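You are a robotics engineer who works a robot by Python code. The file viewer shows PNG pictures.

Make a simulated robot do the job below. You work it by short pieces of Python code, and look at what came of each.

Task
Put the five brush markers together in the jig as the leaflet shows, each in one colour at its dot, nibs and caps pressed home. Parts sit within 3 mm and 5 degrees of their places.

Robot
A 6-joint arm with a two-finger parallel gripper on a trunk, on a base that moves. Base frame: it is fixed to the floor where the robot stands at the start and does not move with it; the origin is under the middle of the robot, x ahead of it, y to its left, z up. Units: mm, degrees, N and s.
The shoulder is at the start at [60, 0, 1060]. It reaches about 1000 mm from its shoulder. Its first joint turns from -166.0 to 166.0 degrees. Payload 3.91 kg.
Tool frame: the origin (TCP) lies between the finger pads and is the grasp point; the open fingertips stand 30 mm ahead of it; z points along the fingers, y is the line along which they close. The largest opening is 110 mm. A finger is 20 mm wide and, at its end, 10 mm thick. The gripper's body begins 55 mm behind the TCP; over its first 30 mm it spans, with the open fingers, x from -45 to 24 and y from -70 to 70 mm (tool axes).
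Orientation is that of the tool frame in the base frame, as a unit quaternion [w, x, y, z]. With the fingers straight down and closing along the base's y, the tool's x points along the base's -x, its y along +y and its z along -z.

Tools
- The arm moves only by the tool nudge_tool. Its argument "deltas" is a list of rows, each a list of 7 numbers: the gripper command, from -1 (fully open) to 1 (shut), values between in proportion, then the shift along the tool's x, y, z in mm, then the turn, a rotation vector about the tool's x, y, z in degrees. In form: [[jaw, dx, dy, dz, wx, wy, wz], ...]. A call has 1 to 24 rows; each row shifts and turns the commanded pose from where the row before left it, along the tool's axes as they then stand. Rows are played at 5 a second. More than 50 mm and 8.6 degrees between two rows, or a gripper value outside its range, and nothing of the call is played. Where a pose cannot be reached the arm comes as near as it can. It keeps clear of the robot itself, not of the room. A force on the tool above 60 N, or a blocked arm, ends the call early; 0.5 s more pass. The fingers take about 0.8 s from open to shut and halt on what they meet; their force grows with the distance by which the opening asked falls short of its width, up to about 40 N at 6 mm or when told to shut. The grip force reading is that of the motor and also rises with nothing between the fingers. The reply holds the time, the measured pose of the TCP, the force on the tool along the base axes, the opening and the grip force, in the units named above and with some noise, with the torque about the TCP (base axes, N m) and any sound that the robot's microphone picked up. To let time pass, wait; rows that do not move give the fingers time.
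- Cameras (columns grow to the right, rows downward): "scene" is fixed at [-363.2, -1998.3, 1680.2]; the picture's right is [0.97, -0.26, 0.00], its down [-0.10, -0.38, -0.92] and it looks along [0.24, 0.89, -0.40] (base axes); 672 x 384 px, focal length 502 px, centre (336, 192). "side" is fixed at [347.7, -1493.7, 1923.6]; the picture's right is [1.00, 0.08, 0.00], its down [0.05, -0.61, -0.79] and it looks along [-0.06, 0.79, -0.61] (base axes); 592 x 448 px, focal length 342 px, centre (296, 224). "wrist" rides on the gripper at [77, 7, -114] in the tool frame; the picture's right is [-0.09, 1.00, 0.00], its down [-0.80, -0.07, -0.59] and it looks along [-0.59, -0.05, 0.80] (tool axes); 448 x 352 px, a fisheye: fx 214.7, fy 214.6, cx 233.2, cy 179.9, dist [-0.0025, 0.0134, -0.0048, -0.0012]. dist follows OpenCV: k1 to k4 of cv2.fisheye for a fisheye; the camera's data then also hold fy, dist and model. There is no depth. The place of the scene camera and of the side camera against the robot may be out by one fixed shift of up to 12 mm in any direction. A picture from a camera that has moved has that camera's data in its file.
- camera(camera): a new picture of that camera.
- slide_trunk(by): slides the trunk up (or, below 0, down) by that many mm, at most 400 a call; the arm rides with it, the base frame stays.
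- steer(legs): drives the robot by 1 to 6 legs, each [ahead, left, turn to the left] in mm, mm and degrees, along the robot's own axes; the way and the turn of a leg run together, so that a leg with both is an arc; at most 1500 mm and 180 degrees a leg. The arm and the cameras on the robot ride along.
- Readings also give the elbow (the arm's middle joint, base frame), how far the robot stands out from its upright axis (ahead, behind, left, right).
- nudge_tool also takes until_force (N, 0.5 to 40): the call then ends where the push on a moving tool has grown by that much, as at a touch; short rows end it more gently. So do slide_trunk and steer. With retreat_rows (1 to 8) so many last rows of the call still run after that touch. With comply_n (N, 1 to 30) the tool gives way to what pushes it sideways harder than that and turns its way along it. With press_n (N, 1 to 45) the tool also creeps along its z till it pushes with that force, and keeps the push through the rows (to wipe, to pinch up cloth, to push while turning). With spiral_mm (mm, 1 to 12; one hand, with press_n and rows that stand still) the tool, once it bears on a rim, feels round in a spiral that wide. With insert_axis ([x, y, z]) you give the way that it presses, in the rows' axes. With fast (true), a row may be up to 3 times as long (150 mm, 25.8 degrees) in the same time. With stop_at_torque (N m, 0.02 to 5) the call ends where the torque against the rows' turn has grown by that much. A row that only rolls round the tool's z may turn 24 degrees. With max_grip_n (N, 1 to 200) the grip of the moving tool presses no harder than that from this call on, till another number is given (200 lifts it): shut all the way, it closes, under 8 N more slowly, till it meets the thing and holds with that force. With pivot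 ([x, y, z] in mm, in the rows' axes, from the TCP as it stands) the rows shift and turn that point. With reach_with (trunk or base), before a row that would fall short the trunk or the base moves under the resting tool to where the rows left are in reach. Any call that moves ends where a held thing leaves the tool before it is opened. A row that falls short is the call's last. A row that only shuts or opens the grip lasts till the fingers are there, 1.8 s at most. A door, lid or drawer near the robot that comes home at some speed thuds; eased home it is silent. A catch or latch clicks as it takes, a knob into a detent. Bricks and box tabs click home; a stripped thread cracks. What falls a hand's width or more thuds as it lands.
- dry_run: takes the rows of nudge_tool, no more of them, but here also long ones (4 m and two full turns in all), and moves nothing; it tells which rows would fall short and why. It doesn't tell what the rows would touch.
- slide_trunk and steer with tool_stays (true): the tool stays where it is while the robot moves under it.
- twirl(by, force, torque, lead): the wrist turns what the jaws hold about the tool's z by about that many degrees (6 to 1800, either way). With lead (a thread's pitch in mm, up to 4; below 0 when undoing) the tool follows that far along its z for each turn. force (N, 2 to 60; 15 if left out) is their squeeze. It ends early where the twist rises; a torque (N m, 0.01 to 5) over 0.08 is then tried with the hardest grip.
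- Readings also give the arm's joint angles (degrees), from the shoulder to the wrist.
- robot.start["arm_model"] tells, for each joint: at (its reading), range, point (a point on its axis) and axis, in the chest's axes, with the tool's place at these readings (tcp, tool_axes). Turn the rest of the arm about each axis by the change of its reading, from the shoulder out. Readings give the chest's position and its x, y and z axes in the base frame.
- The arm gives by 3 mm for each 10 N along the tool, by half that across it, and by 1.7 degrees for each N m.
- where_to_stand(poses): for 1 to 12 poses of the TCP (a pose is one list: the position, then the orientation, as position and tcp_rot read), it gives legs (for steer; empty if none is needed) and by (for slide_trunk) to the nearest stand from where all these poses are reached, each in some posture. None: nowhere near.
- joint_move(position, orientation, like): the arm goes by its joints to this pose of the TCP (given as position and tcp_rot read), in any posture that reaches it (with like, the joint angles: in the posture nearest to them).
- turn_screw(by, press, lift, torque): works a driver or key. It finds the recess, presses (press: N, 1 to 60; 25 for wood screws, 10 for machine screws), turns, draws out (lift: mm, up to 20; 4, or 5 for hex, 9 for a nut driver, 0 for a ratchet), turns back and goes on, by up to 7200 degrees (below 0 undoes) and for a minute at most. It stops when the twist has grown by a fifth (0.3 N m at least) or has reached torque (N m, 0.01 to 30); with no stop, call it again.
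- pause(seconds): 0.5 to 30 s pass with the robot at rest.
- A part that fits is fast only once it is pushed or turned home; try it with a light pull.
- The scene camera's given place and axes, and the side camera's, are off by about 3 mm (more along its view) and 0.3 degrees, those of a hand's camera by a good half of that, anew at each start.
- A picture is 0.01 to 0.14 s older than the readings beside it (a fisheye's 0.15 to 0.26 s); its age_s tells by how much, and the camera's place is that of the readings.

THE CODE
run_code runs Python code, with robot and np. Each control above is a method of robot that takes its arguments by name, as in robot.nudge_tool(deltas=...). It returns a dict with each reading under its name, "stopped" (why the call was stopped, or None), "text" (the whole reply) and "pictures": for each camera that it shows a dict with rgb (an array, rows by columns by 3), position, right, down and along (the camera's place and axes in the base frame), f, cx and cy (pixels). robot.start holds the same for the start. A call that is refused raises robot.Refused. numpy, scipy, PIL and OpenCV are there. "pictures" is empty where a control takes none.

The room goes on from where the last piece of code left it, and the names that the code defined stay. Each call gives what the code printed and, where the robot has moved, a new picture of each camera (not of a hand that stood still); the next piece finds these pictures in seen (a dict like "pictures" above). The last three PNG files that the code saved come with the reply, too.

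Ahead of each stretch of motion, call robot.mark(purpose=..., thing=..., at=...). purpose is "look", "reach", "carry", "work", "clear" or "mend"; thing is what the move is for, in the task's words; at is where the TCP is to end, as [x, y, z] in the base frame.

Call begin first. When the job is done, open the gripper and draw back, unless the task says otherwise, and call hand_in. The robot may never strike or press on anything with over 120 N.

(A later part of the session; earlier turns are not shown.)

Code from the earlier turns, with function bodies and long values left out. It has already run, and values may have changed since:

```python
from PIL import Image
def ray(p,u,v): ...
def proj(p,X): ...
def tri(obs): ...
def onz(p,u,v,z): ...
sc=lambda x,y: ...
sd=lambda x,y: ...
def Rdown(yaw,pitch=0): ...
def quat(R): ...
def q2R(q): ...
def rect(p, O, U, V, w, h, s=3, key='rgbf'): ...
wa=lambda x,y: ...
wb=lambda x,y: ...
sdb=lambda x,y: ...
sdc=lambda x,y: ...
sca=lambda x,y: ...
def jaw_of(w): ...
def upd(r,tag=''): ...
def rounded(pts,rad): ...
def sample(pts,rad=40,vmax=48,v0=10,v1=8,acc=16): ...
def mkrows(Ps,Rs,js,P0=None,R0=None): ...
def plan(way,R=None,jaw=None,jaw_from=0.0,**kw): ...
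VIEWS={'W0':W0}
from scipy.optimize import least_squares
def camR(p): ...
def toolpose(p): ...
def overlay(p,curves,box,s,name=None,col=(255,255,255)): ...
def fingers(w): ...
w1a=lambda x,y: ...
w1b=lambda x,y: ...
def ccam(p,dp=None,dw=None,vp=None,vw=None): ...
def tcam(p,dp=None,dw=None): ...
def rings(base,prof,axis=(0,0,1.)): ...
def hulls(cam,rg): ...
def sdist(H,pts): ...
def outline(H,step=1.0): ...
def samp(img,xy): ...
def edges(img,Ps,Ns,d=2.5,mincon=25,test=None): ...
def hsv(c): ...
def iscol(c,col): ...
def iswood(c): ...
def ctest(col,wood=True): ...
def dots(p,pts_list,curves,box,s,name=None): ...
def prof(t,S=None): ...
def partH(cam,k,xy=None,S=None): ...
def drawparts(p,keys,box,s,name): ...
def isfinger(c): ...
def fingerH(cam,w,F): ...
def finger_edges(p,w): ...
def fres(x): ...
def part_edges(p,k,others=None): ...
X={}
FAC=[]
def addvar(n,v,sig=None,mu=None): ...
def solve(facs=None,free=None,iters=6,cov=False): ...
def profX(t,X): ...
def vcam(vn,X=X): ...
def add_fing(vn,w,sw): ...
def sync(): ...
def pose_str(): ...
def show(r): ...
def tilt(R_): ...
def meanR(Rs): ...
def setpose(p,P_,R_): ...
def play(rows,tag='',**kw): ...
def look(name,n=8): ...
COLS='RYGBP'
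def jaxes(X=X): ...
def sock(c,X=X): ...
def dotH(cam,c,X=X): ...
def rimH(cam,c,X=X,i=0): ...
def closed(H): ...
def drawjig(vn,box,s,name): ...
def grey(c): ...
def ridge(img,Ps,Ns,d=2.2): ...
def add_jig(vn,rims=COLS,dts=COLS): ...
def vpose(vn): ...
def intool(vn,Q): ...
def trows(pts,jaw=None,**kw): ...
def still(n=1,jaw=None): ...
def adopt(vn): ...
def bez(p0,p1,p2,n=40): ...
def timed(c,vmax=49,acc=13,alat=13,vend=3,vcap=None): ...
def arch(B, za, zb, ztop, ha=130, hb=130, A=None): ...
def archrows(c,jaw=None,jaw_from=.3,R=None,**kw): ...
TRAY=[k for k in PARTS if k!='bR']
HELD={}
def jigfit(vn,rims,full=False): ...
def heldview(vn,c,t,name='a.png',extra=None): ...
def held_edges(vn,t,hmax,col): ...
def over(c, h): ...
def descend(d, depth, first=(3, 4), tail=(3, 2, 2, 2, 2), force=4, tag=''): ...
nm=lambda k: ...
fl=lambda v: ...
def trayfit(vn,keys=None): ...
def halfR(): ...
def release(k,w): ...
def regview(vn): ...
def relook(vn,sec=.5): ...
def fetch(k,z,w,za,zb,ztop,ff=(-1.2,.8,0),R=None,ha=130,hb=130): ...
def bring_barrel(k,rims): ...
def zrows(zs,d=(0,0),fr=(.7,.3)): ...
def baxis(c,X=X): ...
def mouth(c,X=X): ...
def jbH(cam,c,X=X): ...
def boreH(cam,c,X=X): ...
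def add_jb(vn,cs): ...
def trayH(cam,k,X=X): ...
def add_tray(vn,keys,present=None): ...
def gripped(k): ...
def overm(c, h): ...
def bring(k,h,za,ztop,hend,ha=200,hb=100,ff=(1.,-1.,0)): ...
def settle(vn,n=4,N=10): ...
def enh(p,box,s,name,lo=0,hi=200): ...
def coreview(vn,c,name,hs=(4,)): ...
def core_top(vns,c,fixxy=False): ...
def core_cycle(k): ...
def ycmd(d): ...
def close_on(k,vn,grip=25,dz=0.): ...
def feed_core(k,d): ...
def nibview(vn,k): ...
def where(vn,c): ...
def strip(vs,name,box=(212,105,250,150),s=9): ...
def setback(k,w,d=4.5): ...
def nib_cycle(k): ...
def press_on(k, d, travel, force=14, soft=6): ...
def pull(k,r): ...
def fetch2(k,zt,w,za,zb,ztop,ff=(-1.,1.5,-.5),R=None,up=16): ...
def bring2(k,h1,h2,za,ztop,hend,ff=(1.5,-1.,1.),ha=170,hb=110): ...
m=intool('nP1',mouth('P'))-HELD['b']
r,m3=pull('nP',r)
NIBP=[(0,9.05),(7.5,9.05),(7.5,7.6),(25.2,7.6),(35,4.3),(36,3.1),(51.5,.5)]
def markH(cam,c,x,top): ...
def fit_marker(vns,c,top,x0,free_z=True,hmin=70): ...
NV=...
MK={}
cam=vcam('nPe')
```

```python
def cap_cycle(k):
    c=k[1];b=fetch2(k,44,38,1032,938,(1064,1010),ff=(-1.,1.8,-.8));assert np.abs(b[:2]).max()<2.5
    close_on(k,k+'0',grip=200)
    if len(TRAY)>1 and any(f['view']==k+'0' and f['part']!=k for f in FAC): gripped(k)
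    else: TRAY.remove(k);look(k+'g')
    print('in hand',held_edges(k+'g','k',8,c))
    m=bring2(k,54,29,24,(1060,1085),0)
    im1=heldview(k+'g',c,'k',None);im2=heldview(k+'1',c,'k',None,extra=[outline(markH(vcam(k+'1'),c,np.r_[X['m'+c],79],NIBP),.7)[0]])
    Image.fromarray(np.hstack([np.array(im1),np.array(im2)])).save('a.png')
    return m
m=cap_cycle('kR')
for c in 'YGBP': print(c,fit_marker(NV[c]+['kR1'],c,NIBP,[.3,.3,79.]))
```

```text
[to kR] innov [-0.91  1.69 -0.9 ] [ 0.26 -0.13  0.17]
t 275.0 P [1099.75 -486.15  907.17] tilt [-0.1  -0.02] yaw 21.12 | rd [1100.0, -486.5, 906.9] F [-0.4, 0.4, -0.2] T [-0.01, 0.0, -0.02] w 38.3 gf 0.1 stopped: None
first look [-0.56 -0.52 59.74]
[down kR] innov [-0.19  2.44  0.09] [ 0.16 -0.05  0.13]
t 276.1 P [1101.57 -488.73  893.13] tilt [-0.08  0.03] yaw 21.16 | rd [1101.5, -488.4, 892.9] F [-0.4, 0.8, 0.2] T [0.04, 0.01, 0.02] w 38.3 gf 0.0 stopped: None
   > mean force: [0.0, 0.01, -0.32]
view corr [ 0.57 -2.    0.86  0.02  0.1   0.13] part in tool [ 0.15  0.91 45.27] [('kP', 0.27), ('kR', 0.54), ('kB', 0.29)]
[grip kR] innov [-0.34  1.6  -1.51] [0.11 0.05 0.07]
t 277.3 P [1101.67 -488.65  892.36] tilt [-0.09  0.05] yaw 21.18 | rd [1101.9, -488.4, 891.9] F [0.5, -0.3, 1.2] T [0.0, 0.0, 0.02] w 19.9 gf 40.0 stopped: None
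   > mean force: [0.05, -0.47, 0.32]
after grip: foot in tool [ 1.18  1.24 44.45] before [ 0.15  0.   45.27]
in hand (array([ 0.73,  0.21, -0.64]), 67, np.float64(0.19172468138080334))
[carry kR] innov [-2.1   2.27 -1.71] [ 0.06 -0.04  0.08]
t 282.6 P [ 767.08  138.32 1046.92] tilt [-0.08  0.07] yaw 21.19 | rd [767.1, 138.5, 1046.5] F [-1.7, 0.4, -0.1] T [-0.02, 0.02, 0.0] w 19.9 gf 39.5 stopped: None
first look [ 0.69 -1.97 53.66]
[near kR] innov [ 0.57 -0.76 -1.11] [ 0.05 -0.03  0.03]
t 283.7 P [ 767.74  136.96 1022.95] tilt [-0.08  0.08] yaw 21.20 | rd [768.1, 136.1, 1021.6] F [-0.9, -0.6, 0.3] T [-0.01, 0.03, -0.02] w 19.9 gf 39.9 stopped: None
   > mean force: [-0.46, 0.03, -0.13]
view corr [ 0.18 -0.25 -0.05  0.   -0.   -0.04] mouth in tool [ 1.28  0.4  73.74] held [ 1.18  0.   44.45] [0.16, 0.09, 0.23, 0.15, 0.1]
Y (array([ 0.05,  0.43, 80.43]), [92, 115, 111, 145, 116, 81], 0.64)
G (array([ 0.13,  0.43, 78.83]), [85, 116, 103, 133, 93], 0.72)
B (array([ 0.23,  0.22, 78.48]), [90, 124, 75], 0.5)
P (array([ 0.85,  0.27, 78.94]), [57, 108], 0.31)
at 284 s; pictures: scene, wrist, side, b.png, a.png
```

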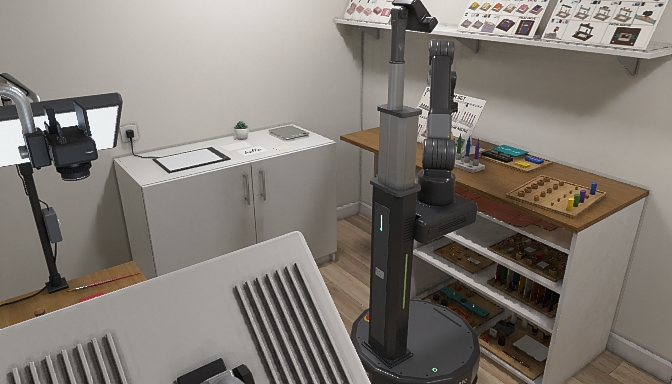

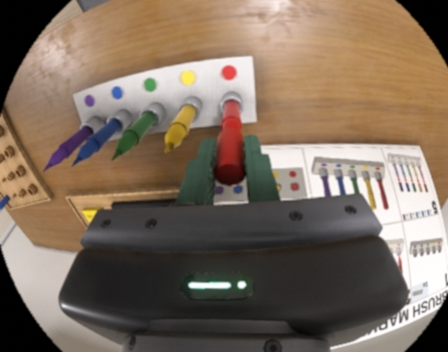

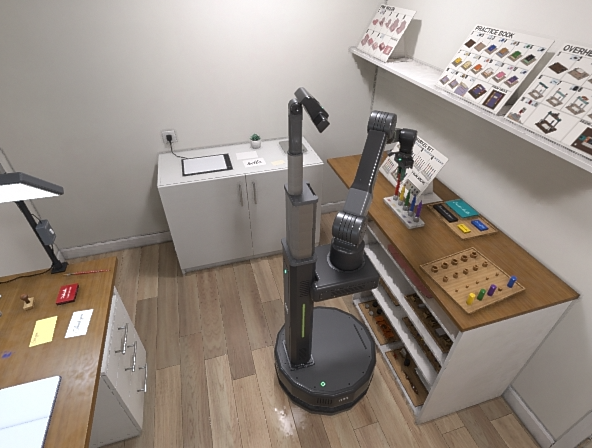

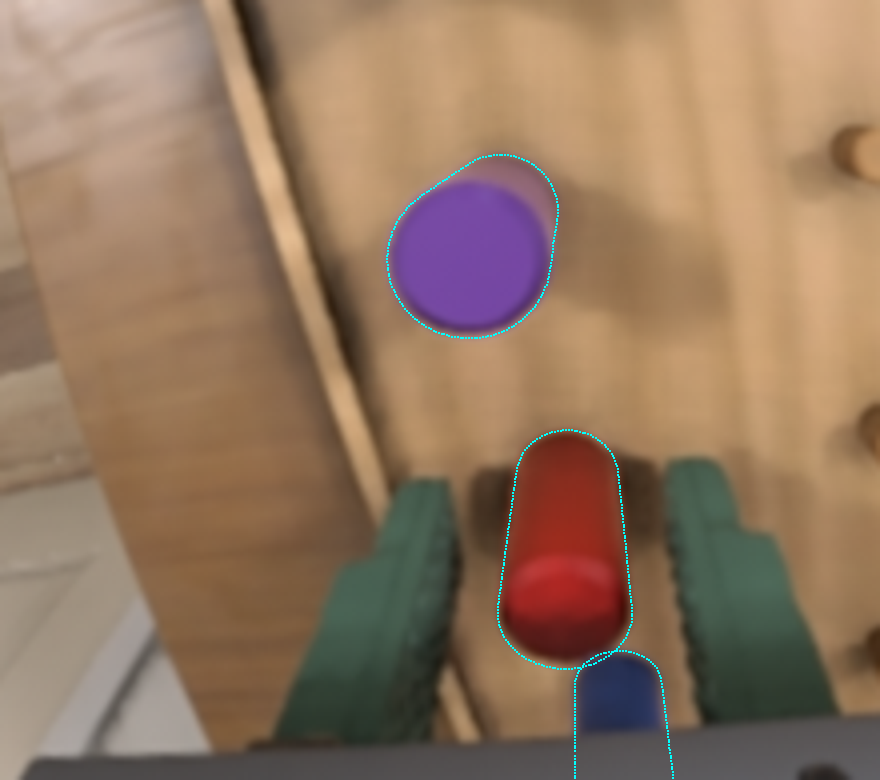

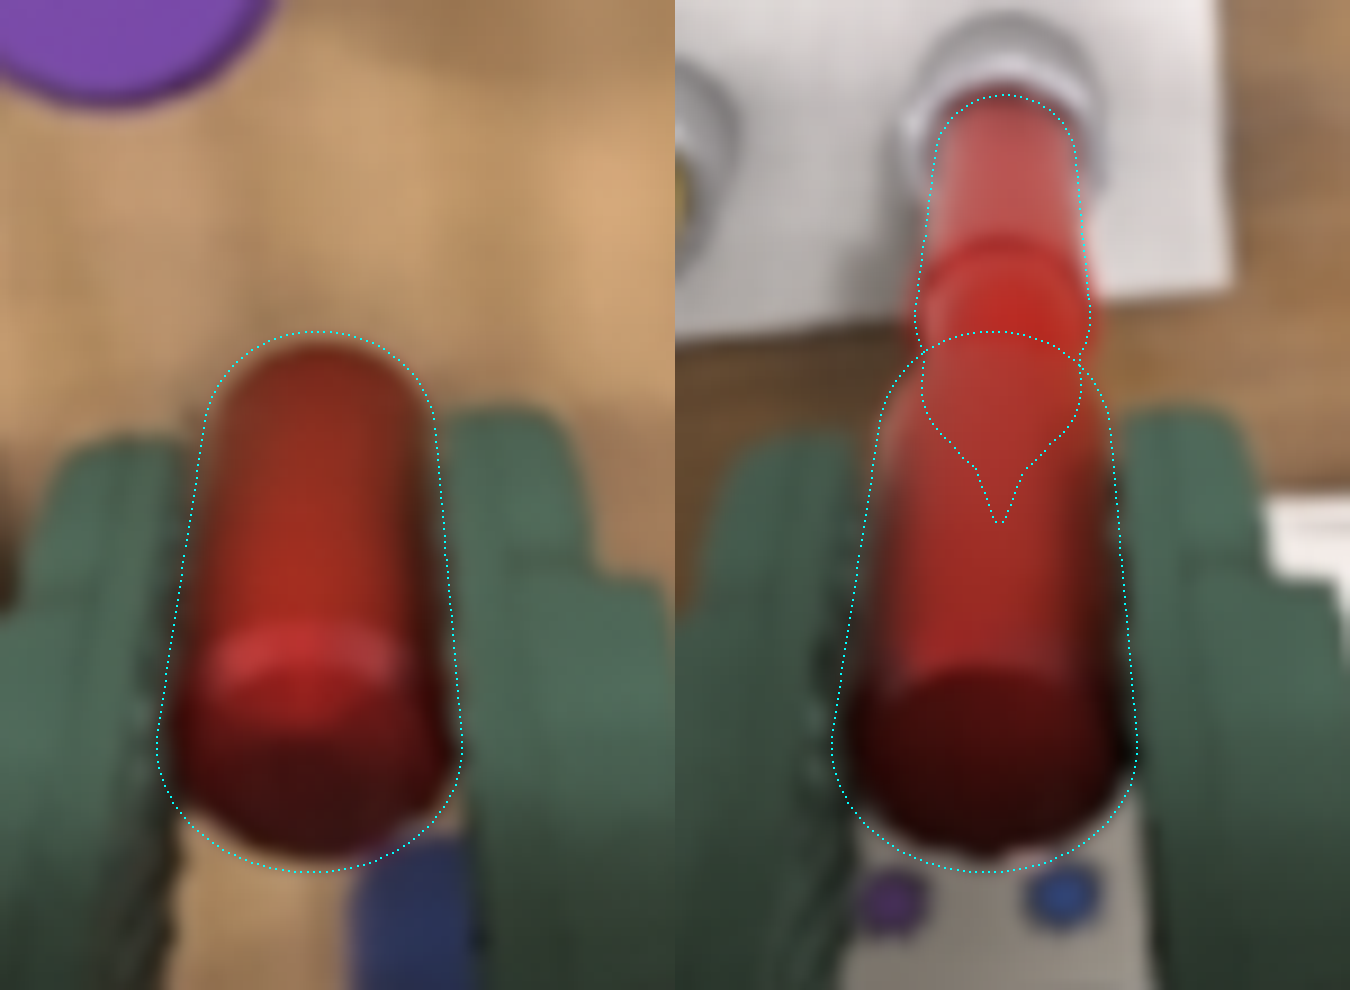

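```python
X['mB'][:]=[.25,.35];X['mP'][:]=[.75,.3];X['mY'][:]=[.15,.35];X['mG'][:]=[.2,.4]
m=intool('kR1',mouth('R'))-HELD['b']
r,m2=press_on('kR',(.4,.2),m[2]+1.2,force=16)
heldview('kR2','R','k')
```

```text
[kR press] innov [ 0.4  -0.22  5.9 ] [ 0.17 -0.2   0.09]
t 287.3 P [767.58 136.68 993.28] tilt [-0.03  0.12] yaw 21.22 | rd [768.5, 136.0, 992.9] F [-0.5, 0.5, 15.6] T [-0.03, 0.01, 0.03] w 19.9 gf 40.0 stopped: None
   > heard: snap
mouth in tool [ 1.18  0.21 44.31] foot below mouth 0.14
at 287 s; pictures: scene, wrist, side, a.png
```

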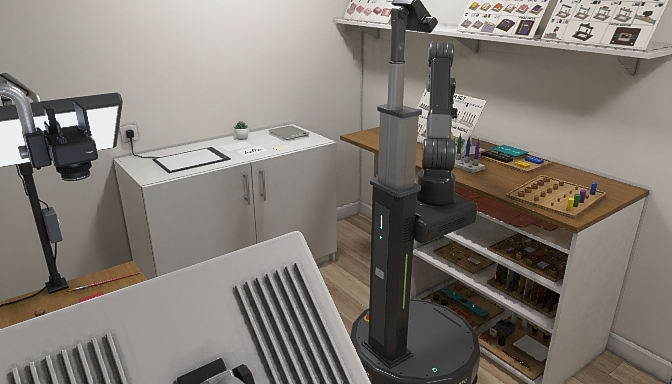

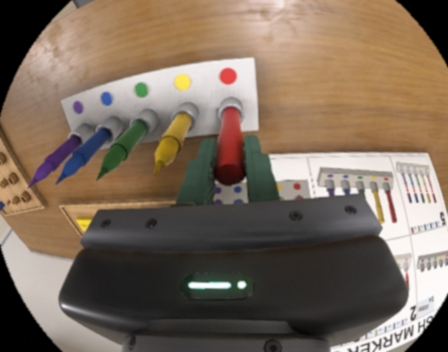

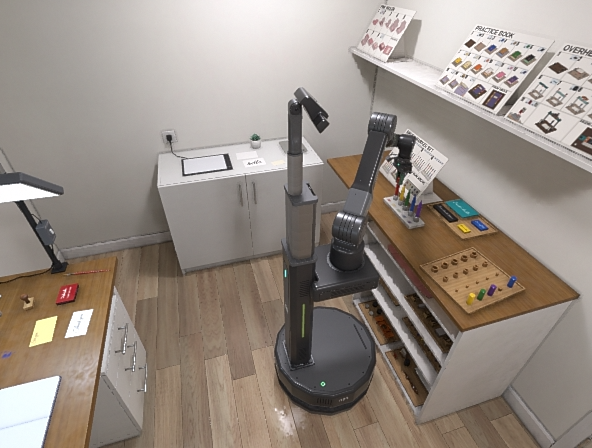

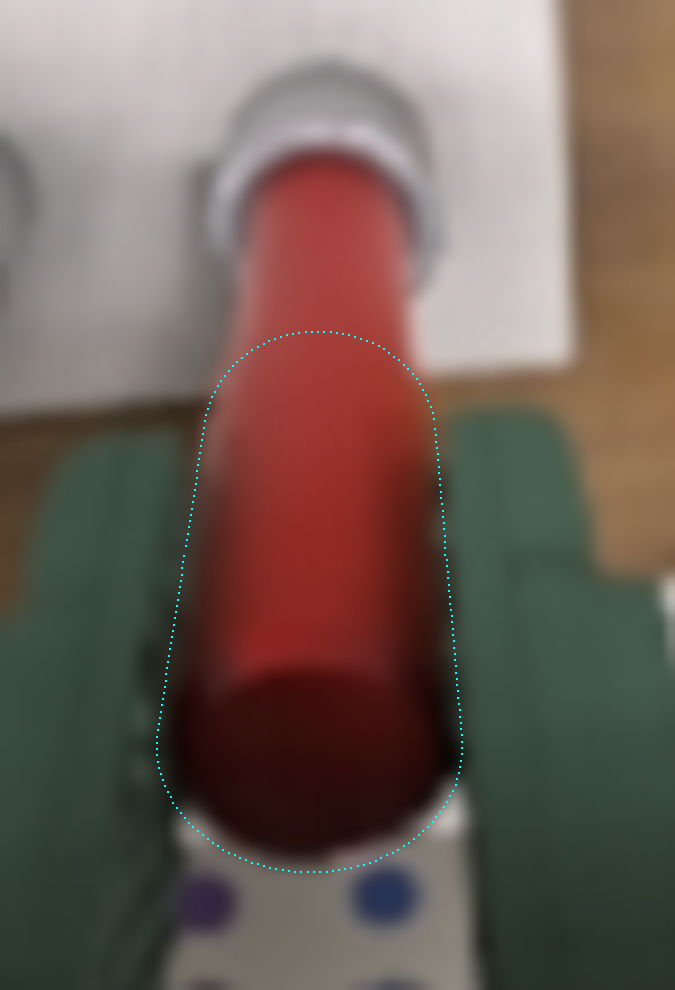

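```python
def pull(k,r,lift=7.5):
    load=max(r['contact_force'][2],0)*.35
    r=play(zrows([-(load+lift)*f for f in (.35,.35,.3)])+still(2),k+' pull')
    m=where(k+'3',k[1]);strip((k+'1',k+'2',k+'3'),'c.png',box=(212,100,250,150),s=11);return r,m
r,m3=pull('kR',r)
```

```text
[kR pull] innov [ 0.1  -0.88 -5.85] [-0.05  0.03  0.03]
t 288.4 P [ 767.73  136.48 1000.62] tilt [-0.04  0.11] yaw 21.23 | rd [767.9, 136.3, 999.7] F [0.1, -1.3, -0.1] T [-0.02, -0.01, -0.02] w 19.9 gf 39.5 stopped: None
   > mean force: [0.04, 0.18, -0.12]
mouth in tool [ 1.27  0.54 51.57] foot below mouth -7.11
at 288 s; pictures: scene, wrist, side, c.png
```

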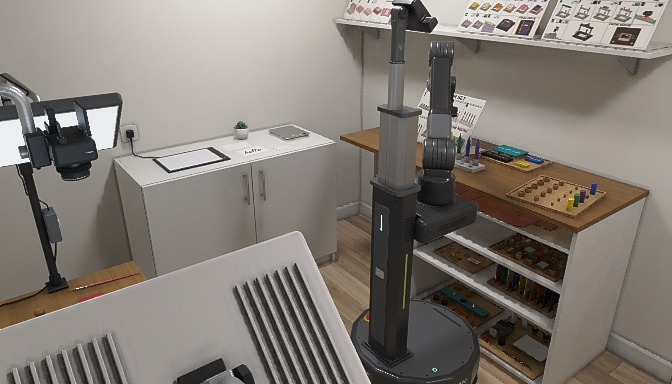

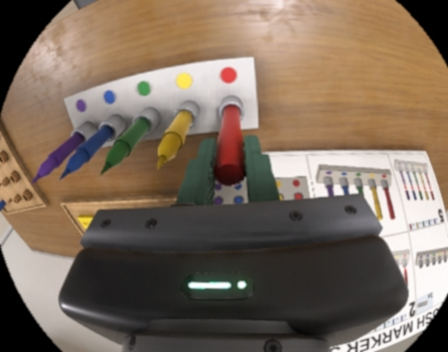

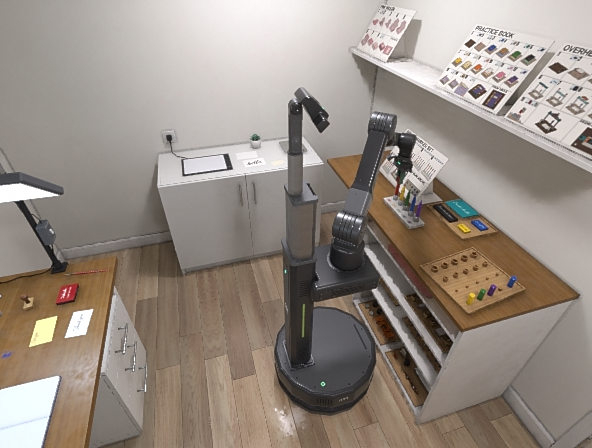

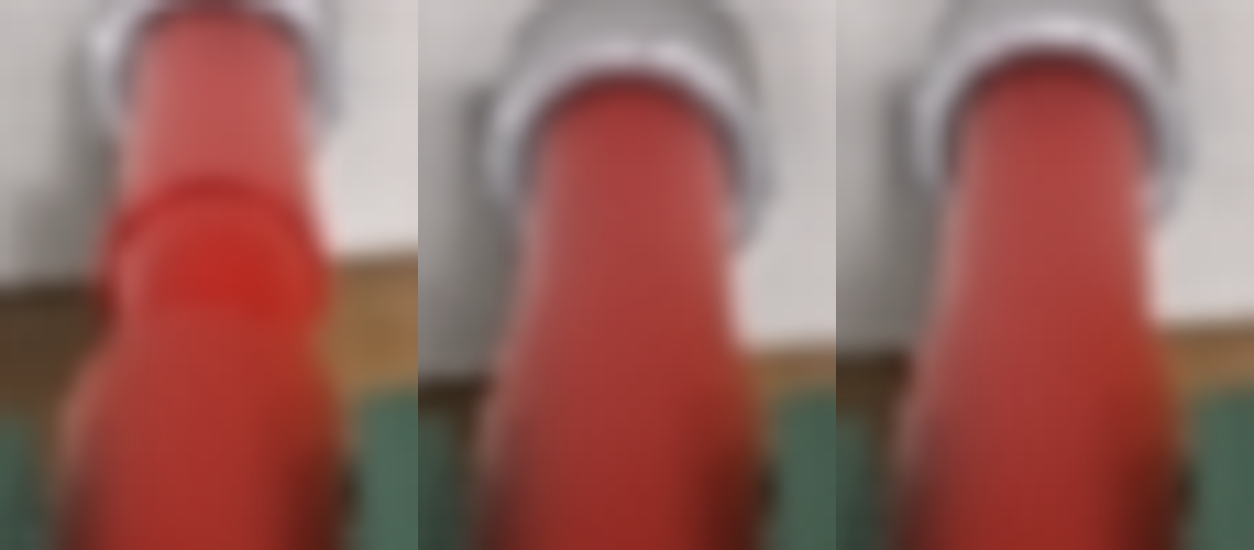

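```python
def cap_cycle(k):
    c=k[1];b=fetch2(k,44,38,1036,938,(1070,1010),ff=(-1.,1.8,-.8));assert np.abs(b[:2]).max()<2.5
    close_on(k,k+'0',grip=200);look(k+'g');TRAY.remove(k)
    h=held_edges(k+'g','k',8,c);print('in hand',h,HELD['b'])
    if h is not None and abs(h[0][0]-HELD['b'][0])<2: HELD['b'][0]=(HELD['b'][0]+h[0][0])/2
    m=bring2(k,54,29,24,(1060,1085),0)
    im1=heldview(k+'g',c,'k',None);im2=heldview(k+'1',c,'k',None,extra=[outline(markH(vcam(k+'1'),c,np.r_[X['m'+c],79],NIBP),.7)[0]])
    Image.fromarray(np.hstack([np.array(im1),np.array(im2)])).save('a.png')
    return m
setback('kR',33,8.5)
m=cap_cycle('kY')
```

```text
[kR back] innov [0.4  0.95 3.57] [-0.03 -0.02  0.02]
t 289.7 P [768.31 137.46 994.78] tilt [-0.03  0.09] yaw 21.24 | rd [769.7, 137.3, 994.4] F [-0.7, 0.4, 0.2] T [-0.03, 0.01, 0.01] w 19.9 gf 40.1 stopped: stopped in row 4: the force on the tool changed by as much as was asked; the commanded pose now lies on the row's line, as far along as the tool got
   > stopped in row 4: the force on the tool changed by as much as was asked; the commanded pose now lies on the row's line, as far along as the tool got
[release kR] innov [-1.31  0.08 -0.68] [-0.2   0.14 -0.02]
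t 290.5 P [767.65 137.5  994.44] tilt [-0.09  0.02] yaw 21.23 | rd [765.9, 137.6, 994.9] F [0.1, 0.0, 0.3] T [0.02, 0.0, 0.0] w 32.8 gf 0.0 stopped: None
   > mean force: [0.3, -0.37, 0.23]
mouth in tool [ 0.74 -0.64 45.09]
[to kY] innov [-1.18 -0.09 -0.89] [ 0.01 -0.03 -0.02]
t 296.1 P [ 951.54 -567.57  907.1 ] tilt [-0.08  0.02] yaw 21.22 | rd [951.5, -567.3, 906.1] F [-0.1, -0.3, 1.2] T [-0.05, 0.0, -0.01] w 37.7 gf 0.0 stopped: None
first look [-1.11  1.61 59.03]
[down kY] innov [-1.47  3.8  -1.42] [-0.01 -0.   -0.03]
t 297.2 P [ 952.23 -567.01  891.69] tilt [-0.08  0.02] yaw 21.21 | rd [952.3, -567.0, 891.3] F [-0.5, -0.4, -0.5] T [-0.01, 0.01, 0.0] w 37.7 gf 0.0 stopped: None
   > mean force: [0.1, -0.23, 0.02]
view corr [ 1.2  -2.02  0.4  -0.01 -0.    0.01] part in tool [-0.04 -0.34 43.48] [('kY', 0.55), ('kG', 0.16)]
[grip kY] innov [-1.14  2.29 -0.2 ] [ 0.    0.1  -0.02]
t 298.2 P [ 953.11 -566.77  892.03] tilt [-0.1   0.02] yaw 21.21 | rd [952.4, -566.8, 891.5] F [-0.2, -0.2, -0.4] T [0.04, -0.02, 0.0] w 19.8 gf 40.1 stopped: None
   > mean force: [-0.07, -0.34, 0.07]
in hand (array([ 0.25,  0.22, -0.32]), 68, np.float64(0.4388137392878803)) [-0.04  0.   43.48]
[carry kY] innov [-0.08 -1.52  1.24] [-0.04  0.04 -0.02]
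t 303.4 P [ 786.77   85.97 1048.6 ] tilt [-0.11  0.01] yaw 21.20 | rd [787.2, 85.3, 1048.1] F [-0.4, -0.1, 0.8] T [0.02, -0.02, 0.0] w 19.8 gf 40.3 stopped: None
first look [ 0.11  1.13 56.48]
[near kY] innov [ 0.   -2.15 -0.52] [-0.12  0.04 -0.01]
t 304.8 P [ 785.32   86.26 1022.18] tilt [-0.12 -0.02] yaw 21.20 | rd [785.9, 86.4, 1021.4] F [0.1, 0.0, -0.6] T [-0.01, -0.02, 0.01] w 19.8 gf 39.8 stopped: None
   > mean force: [0.09, 0.11, 0.11]
view corr [ 0.42 -0.58  0.9  -0.04 -0.04 -0.03] mouth in tool [-0.43  2.73 73.94] held [ 0.11  0.   43.48] [0.18, 0.11, 0.28, 0.23, 0.08]
at 305 s; pictures: scene, wrist, side, b.png, a.png
```

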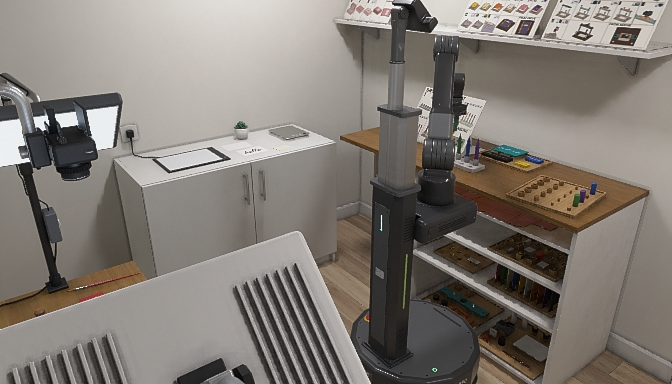

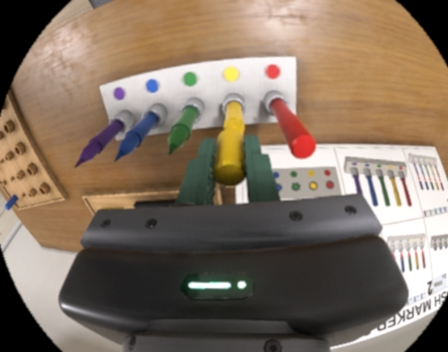

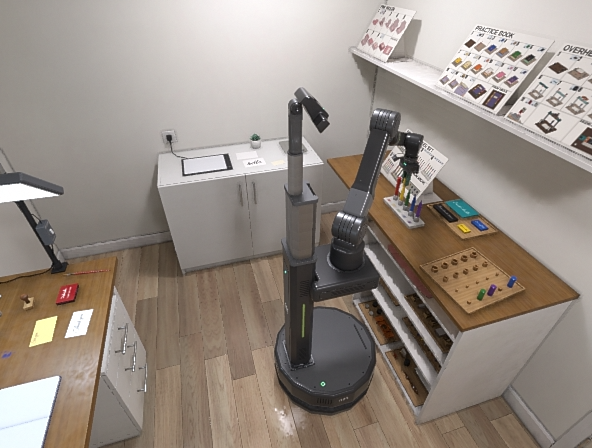

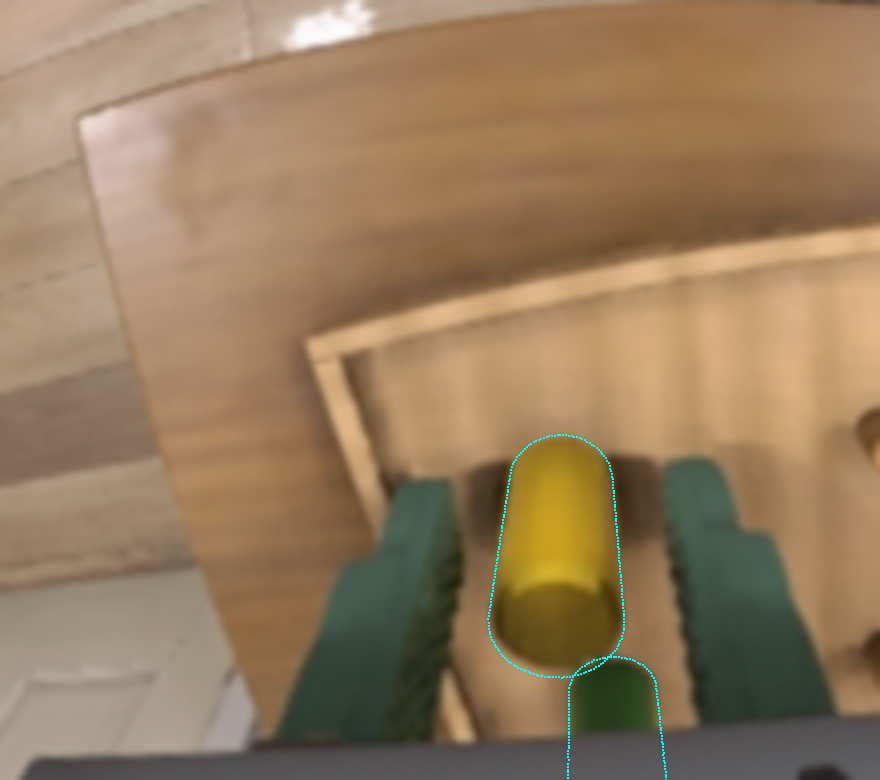

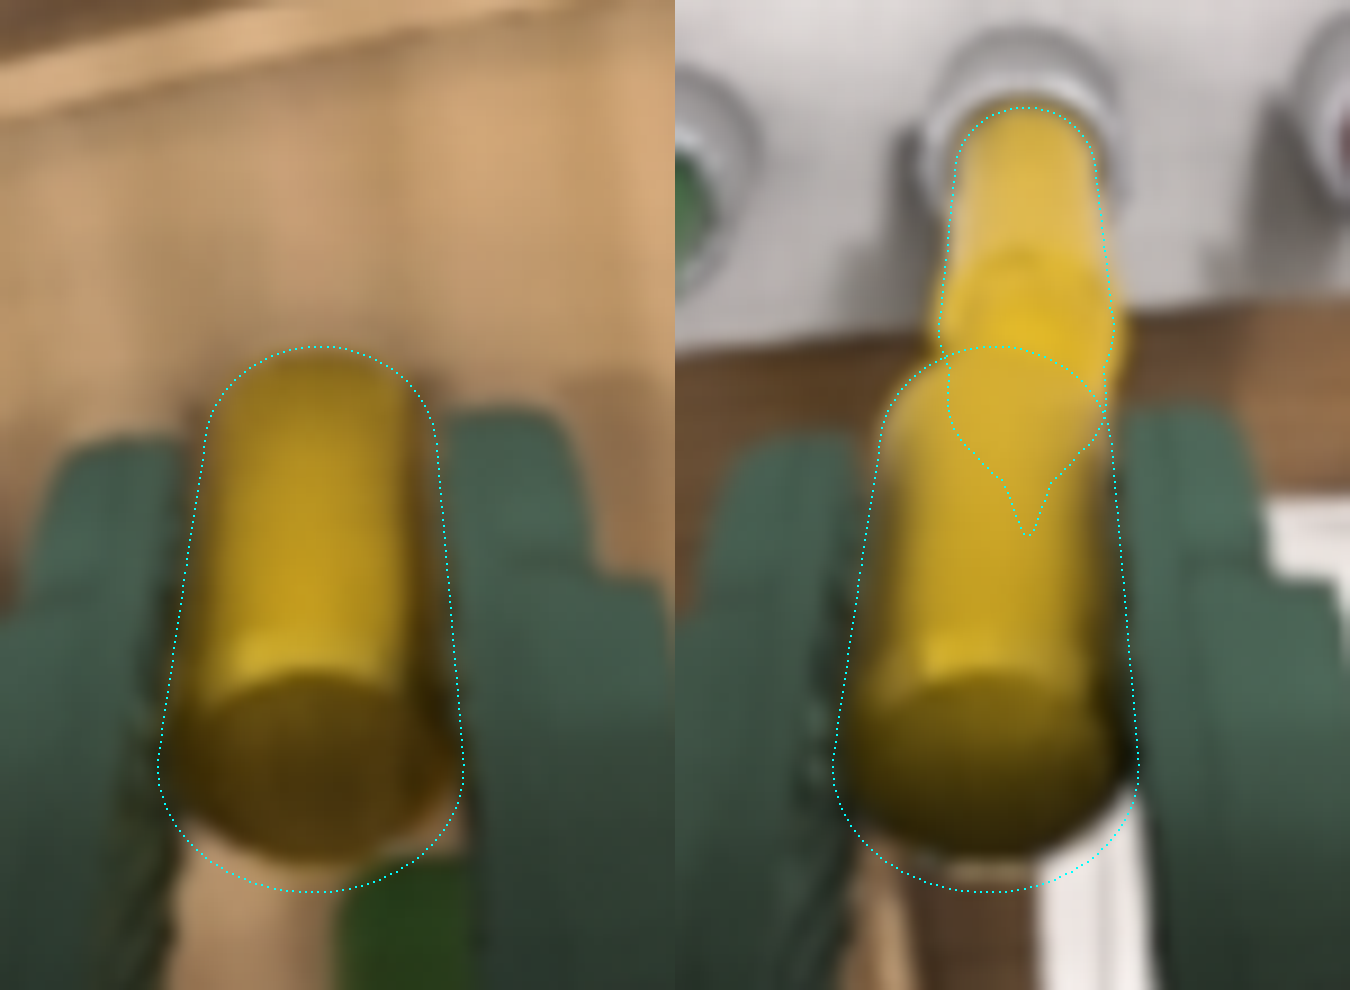

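```python
m=intool('kY1',mouth('Y'))-HELD['b']
r,m2=press_on('kY',(-.7,2.6),m[2]+.3,force=16)
assert 'snap' in r['text']
r,m3=pull('kY',r)
```

```text
[kY press] innov [-0.01  1.79  6.6 ] [-0.12  0.04 -0.07]
t 308.7 P [785.46  90.   993.91] tilt [-0.14 -0.09] yaw 21.16 | rd [785.7, 90.4, 994.5] F [0.1, -1.4, 4.0] T [-0.07, 0.01, 0.0] w 19.8 gf 40.4 stopped: stopped in row 16: the force on the tool changed by as much as was asked; the commanded pose now lies on the row's line, as far along as the tool got
   > heard: snap
   > stopped in row 16: the force on the tool changed by as much as was asked; the commanded pose now lies on the row's line, as far along as the tool got
mouth in tool [ 0.83 -0.48 44.42] foot below mouth -0.94
[kY pull] innov [ 0.08  0.49 -0.46] [-0.1   0.08  0.04]
t 309.8 P [ 785.9    89.2  1002.34] tilt [-0.18 -0.13] yaw 21.17 | rd [786.3, 89.0, 1001.0] F [-0.1, -0.2, -0.8] T [-0.06, 0.04, -0.02] w 19.8 gf 39.7 stopped: None
   > mean force: [0.04, -0.71, -0.28]
mouth in tool [ 1.31 -0.32 52.75] foot below mouth -9.26
at 310 s; pictures: scene, wrist, side, c.png
```

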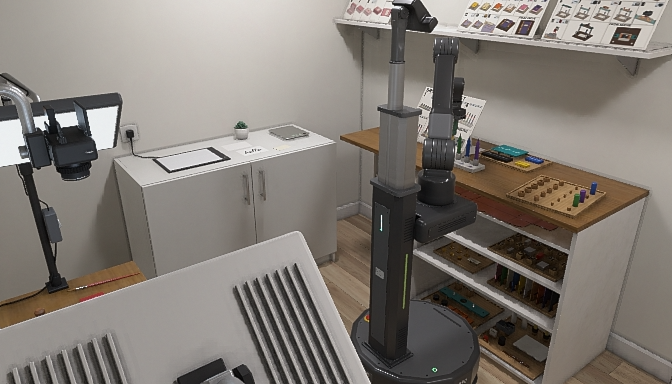

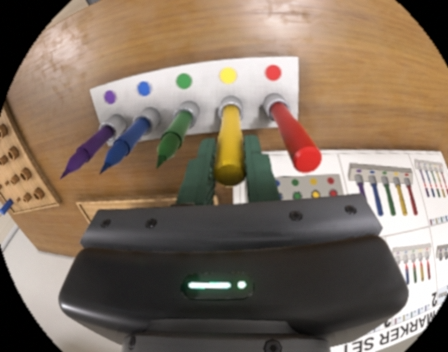

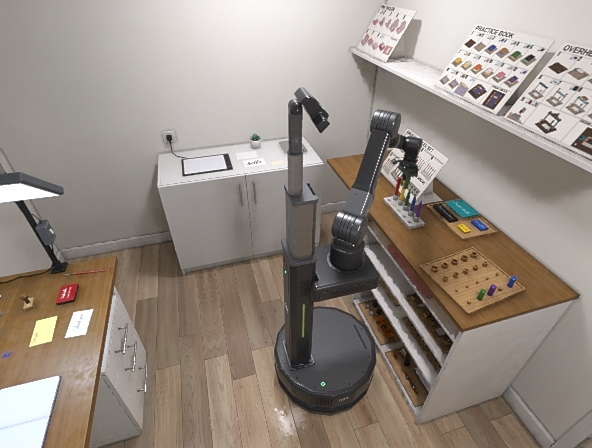

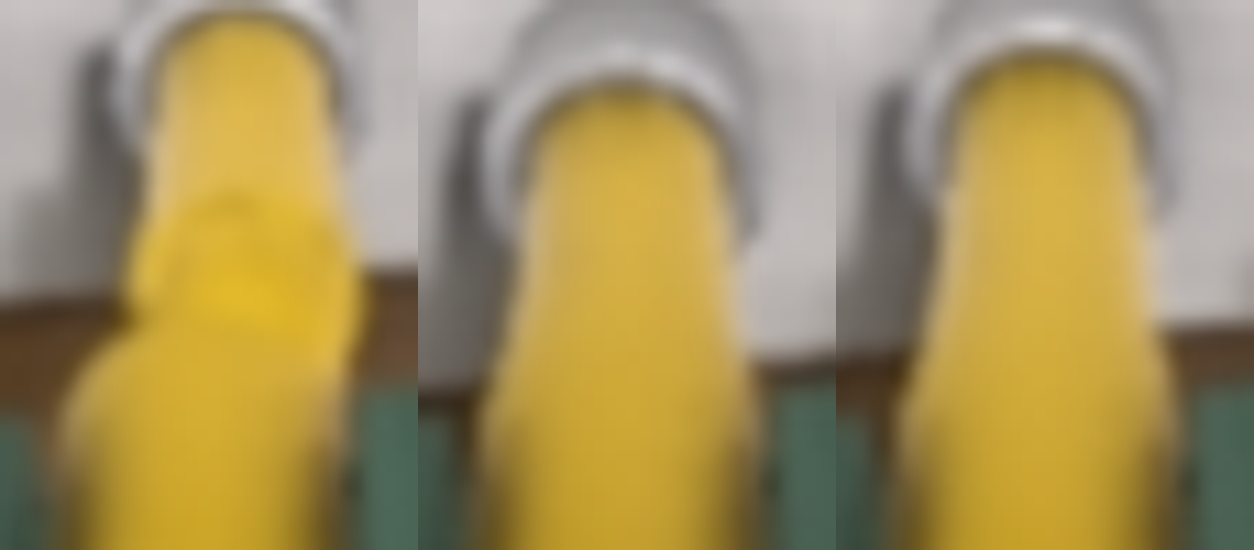

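```python
setback('kY',33,9.5)
m=cap_cycle('kG')
```

```text
[kY back] innov [0.77 0.03 2.33] [-0.01  0.09  0.04]
t 311.3 P [787.13  89.08 993.73] tilt [-0.23 -0.14] yaw 21.20 | rd [787.0, 88.7, 993.1] F [-0.8, -0.9, 0.4] T [-0.05, 0.08, 0.0] w 19.8 gf 40.5 stopped: stopped in row 4: the force on the tool changed by as much as was asked; the commanded pose now lies on the row's line, as far along as the tool got
   > stopped in row 4: the force on the tool changed by as much as was asked; the commanded pose now lies on the row's line, as far along as the tool got
[release kY] innov [-0.02 -0.64 -0.08] [ 0.34 -0.07 -0.03]
t 312.1 P [787.12  88.76 993.69] tilt [-0.2  0. ] yaw 21.18 | rd [787.3, 88.7, 993.2] F [0.3, 0.2, 1.2] T [-0.02, 0.0, 0.01] w 32.7 gf 0.1 stopped: None
   > mean force: [-0.18, -0.04, 0.49]
mouth in tool [ 2.23 -0.5  44.15]
[to kG] innov [-0.7   0.3  -0.68] [-0.08 -0.2  -0.01]
t 317.5 P [1001.35 -540.68  907.28] tilt [-0.14 -0.03] yaw 21.18 | rd [1001.3, -539.9, 906.9] F [-0.4, -0.2, 0.9] T [-0.01, 0.01, 0.01] w 37.9 gf 0.2 stopped: None
first look [-0.6   0.77 59.93]
[down kG] innov [-0.35  2.13 -1.23] [-0.1  -0.19  0.01]
t 318.6 P [1003.02 -542.04  891.88] tilt [-0.09 -0.05] yaw 21.18 | rd [1002.7, -542.5, 891.6] F [-0.6, 0.0, 0.0] T [0.0, 0.03, -0.03] w 37.9 gf 0.1 stopped: None
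   > mean force: [0.04, -0.33, -0.08]
view corr [ 0.51 -0.81  0.9  -0.02 -0.   -0.02] part in tool [ 0.5   0.32 44.18] [('kG', 0.55), ('kP', 0.19)]
[grip kG] innov [-0.66  0.74 -0.91] [-0.   -0.02  0.01]
t 319.6 P [1003.37 -542.71  892.53] tilt [-0.08 -0.05] yaw 21.19 | rd [1002.8, -542.6, 891.6] F [-0.3, 0.8, -0.1] T [0.01, -0.02, 0.01] w 19.8 gf 39.7 stopped: None
   > mean force: [-0.06, 0.07, -0.03]
in hand (array([-0.28, -0.35, -0.21]), 62, np.float64(0.4434468306136089)) [ 0.5   0.   44.18]
[carry kG] innov [-0.83 -0.37  0.73] [-0.08 -0.03  0.01]
t 324.5 P [ 805.2    38.58 1048.89] tilt [-0.07 -0.07] yaw 21.19 | rd [805.3, 38.6, 1048.2] F [0.0, -0.2, -1.0] T [-0.02, 0.0, -0.02] w 19.8 gf 40.1 stopped: None
first look [ 0.26  0.89 55.71]
[near kG] innov [ 0.06 -0.7  -0.07] [-0.13 -0.05  0.03]
t 325.6 P [ 804.27   39.95 1023.03] tilt [-0.06 -0.1 ] yaw 21.19 | rd [804.4, 39.3, 1022.7] F [0.7, -0.3, 0.7] T [0.0, -0.01, -0.01] w 19.8 gf 40.0 stopped: None
   > mean force: [0.26, -0.37, -0.18]
view corr [ 0.41 -0.3  -0.1  -0.03 -0.02  0.02] mouth in tool [ 0.36  0.51 73.78] held [ 0.11  0.   44.18] [0.18, 0.1, 0.19, 0.27, 0.12]
at 326 s; pictures: scene, wrist, side, b.png, a.png
```

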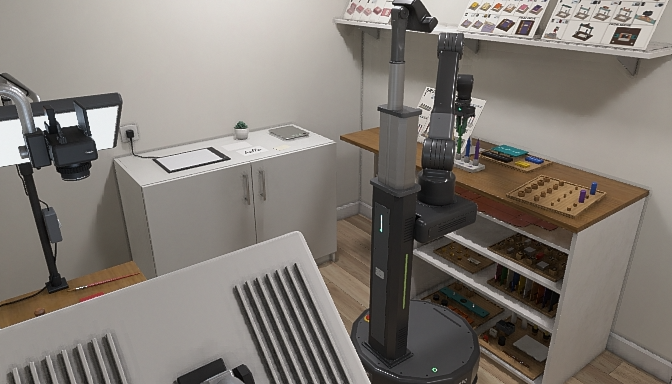

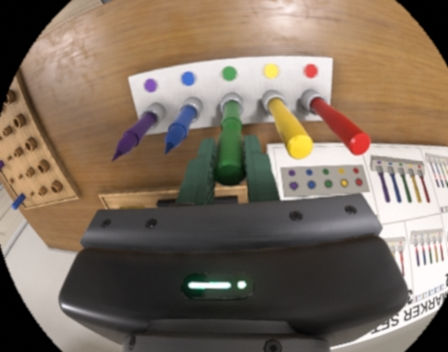

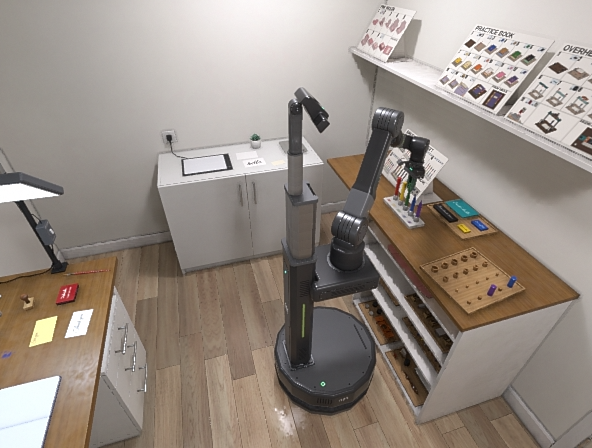

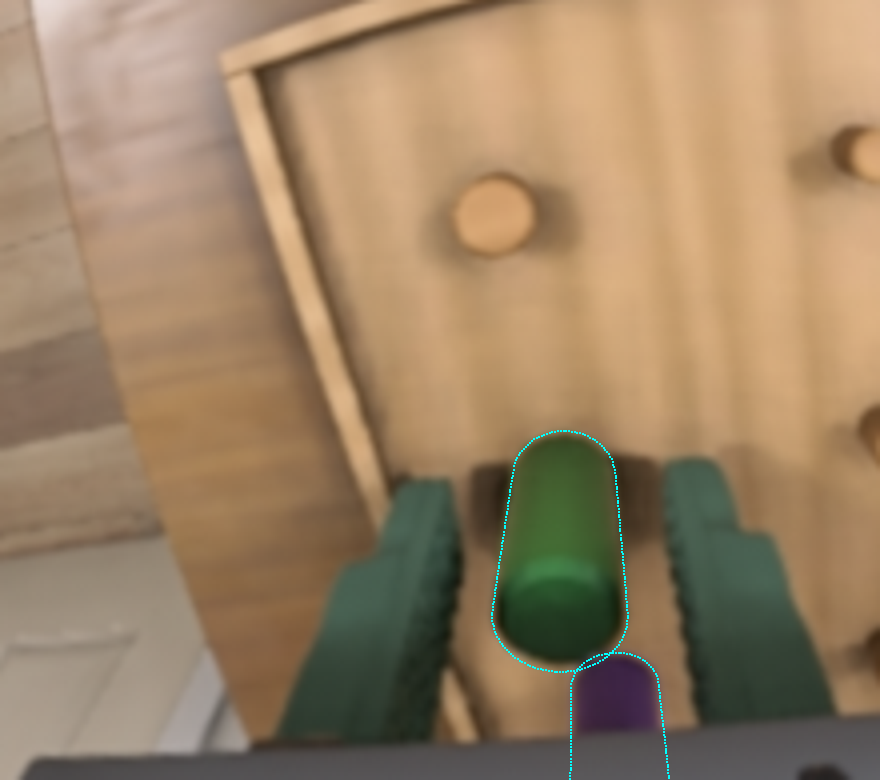

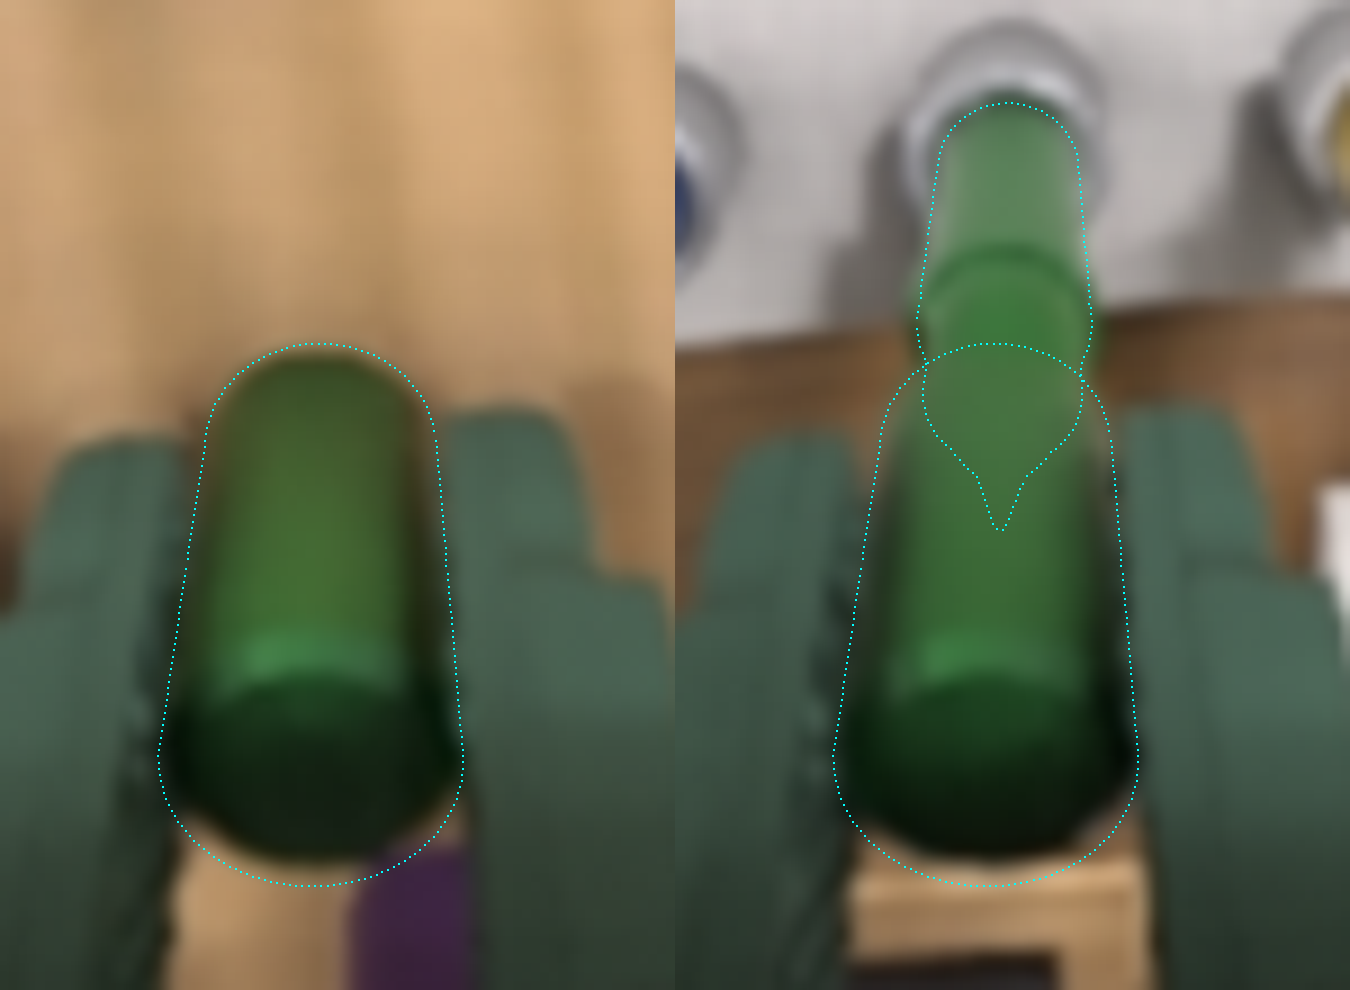

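```python
m=intool('kG1',mouth('G'))-HELD['b']
r,m2=press_on('kG',(.3,.5),m[2]-.3,force=16)
assert 'snap' in r['text']
r,m3=pull('kG',r,7.)
```

```text
[kG press] innov [-0.06  1.12  4.72] [ 0.12 -0.17  0.03]
t 329.2 P [804.21  40.28 993.35] tilt [-0.02 -0.08] yaw 21.20 | rd [803.6, 41.3, 992.0] F [-0.3, -0.3, 8.3] T [0.01, -0.01, 0.02] w 19.8 gf 39.7 stopped: None
   > heard: snap
mouth in tool [-0.03 -0.28 44.71] foot below mouth -0.53
[kG pull] innov [-0.72  0.41 -4.64] [-0.13 -0.26 -0.01]
t 330.2 P [803.81  40.24 999.17] tilt [ 0.03 -0.1 ] yaw 21.20 | rd [803.9, 40.5, 999.3] F [0.9, 0.3, -0.5] T [0.01, -0.14, 0.0] w 19.8 gf 40.1 stopped: None
   > mean force: [0.91, -0.09, -0.08]
mouth in tool [-0.01 -0.58 50.14] foot below mouth -5.95
at 330 s; pictures: scene, wrist, side, c.png
```

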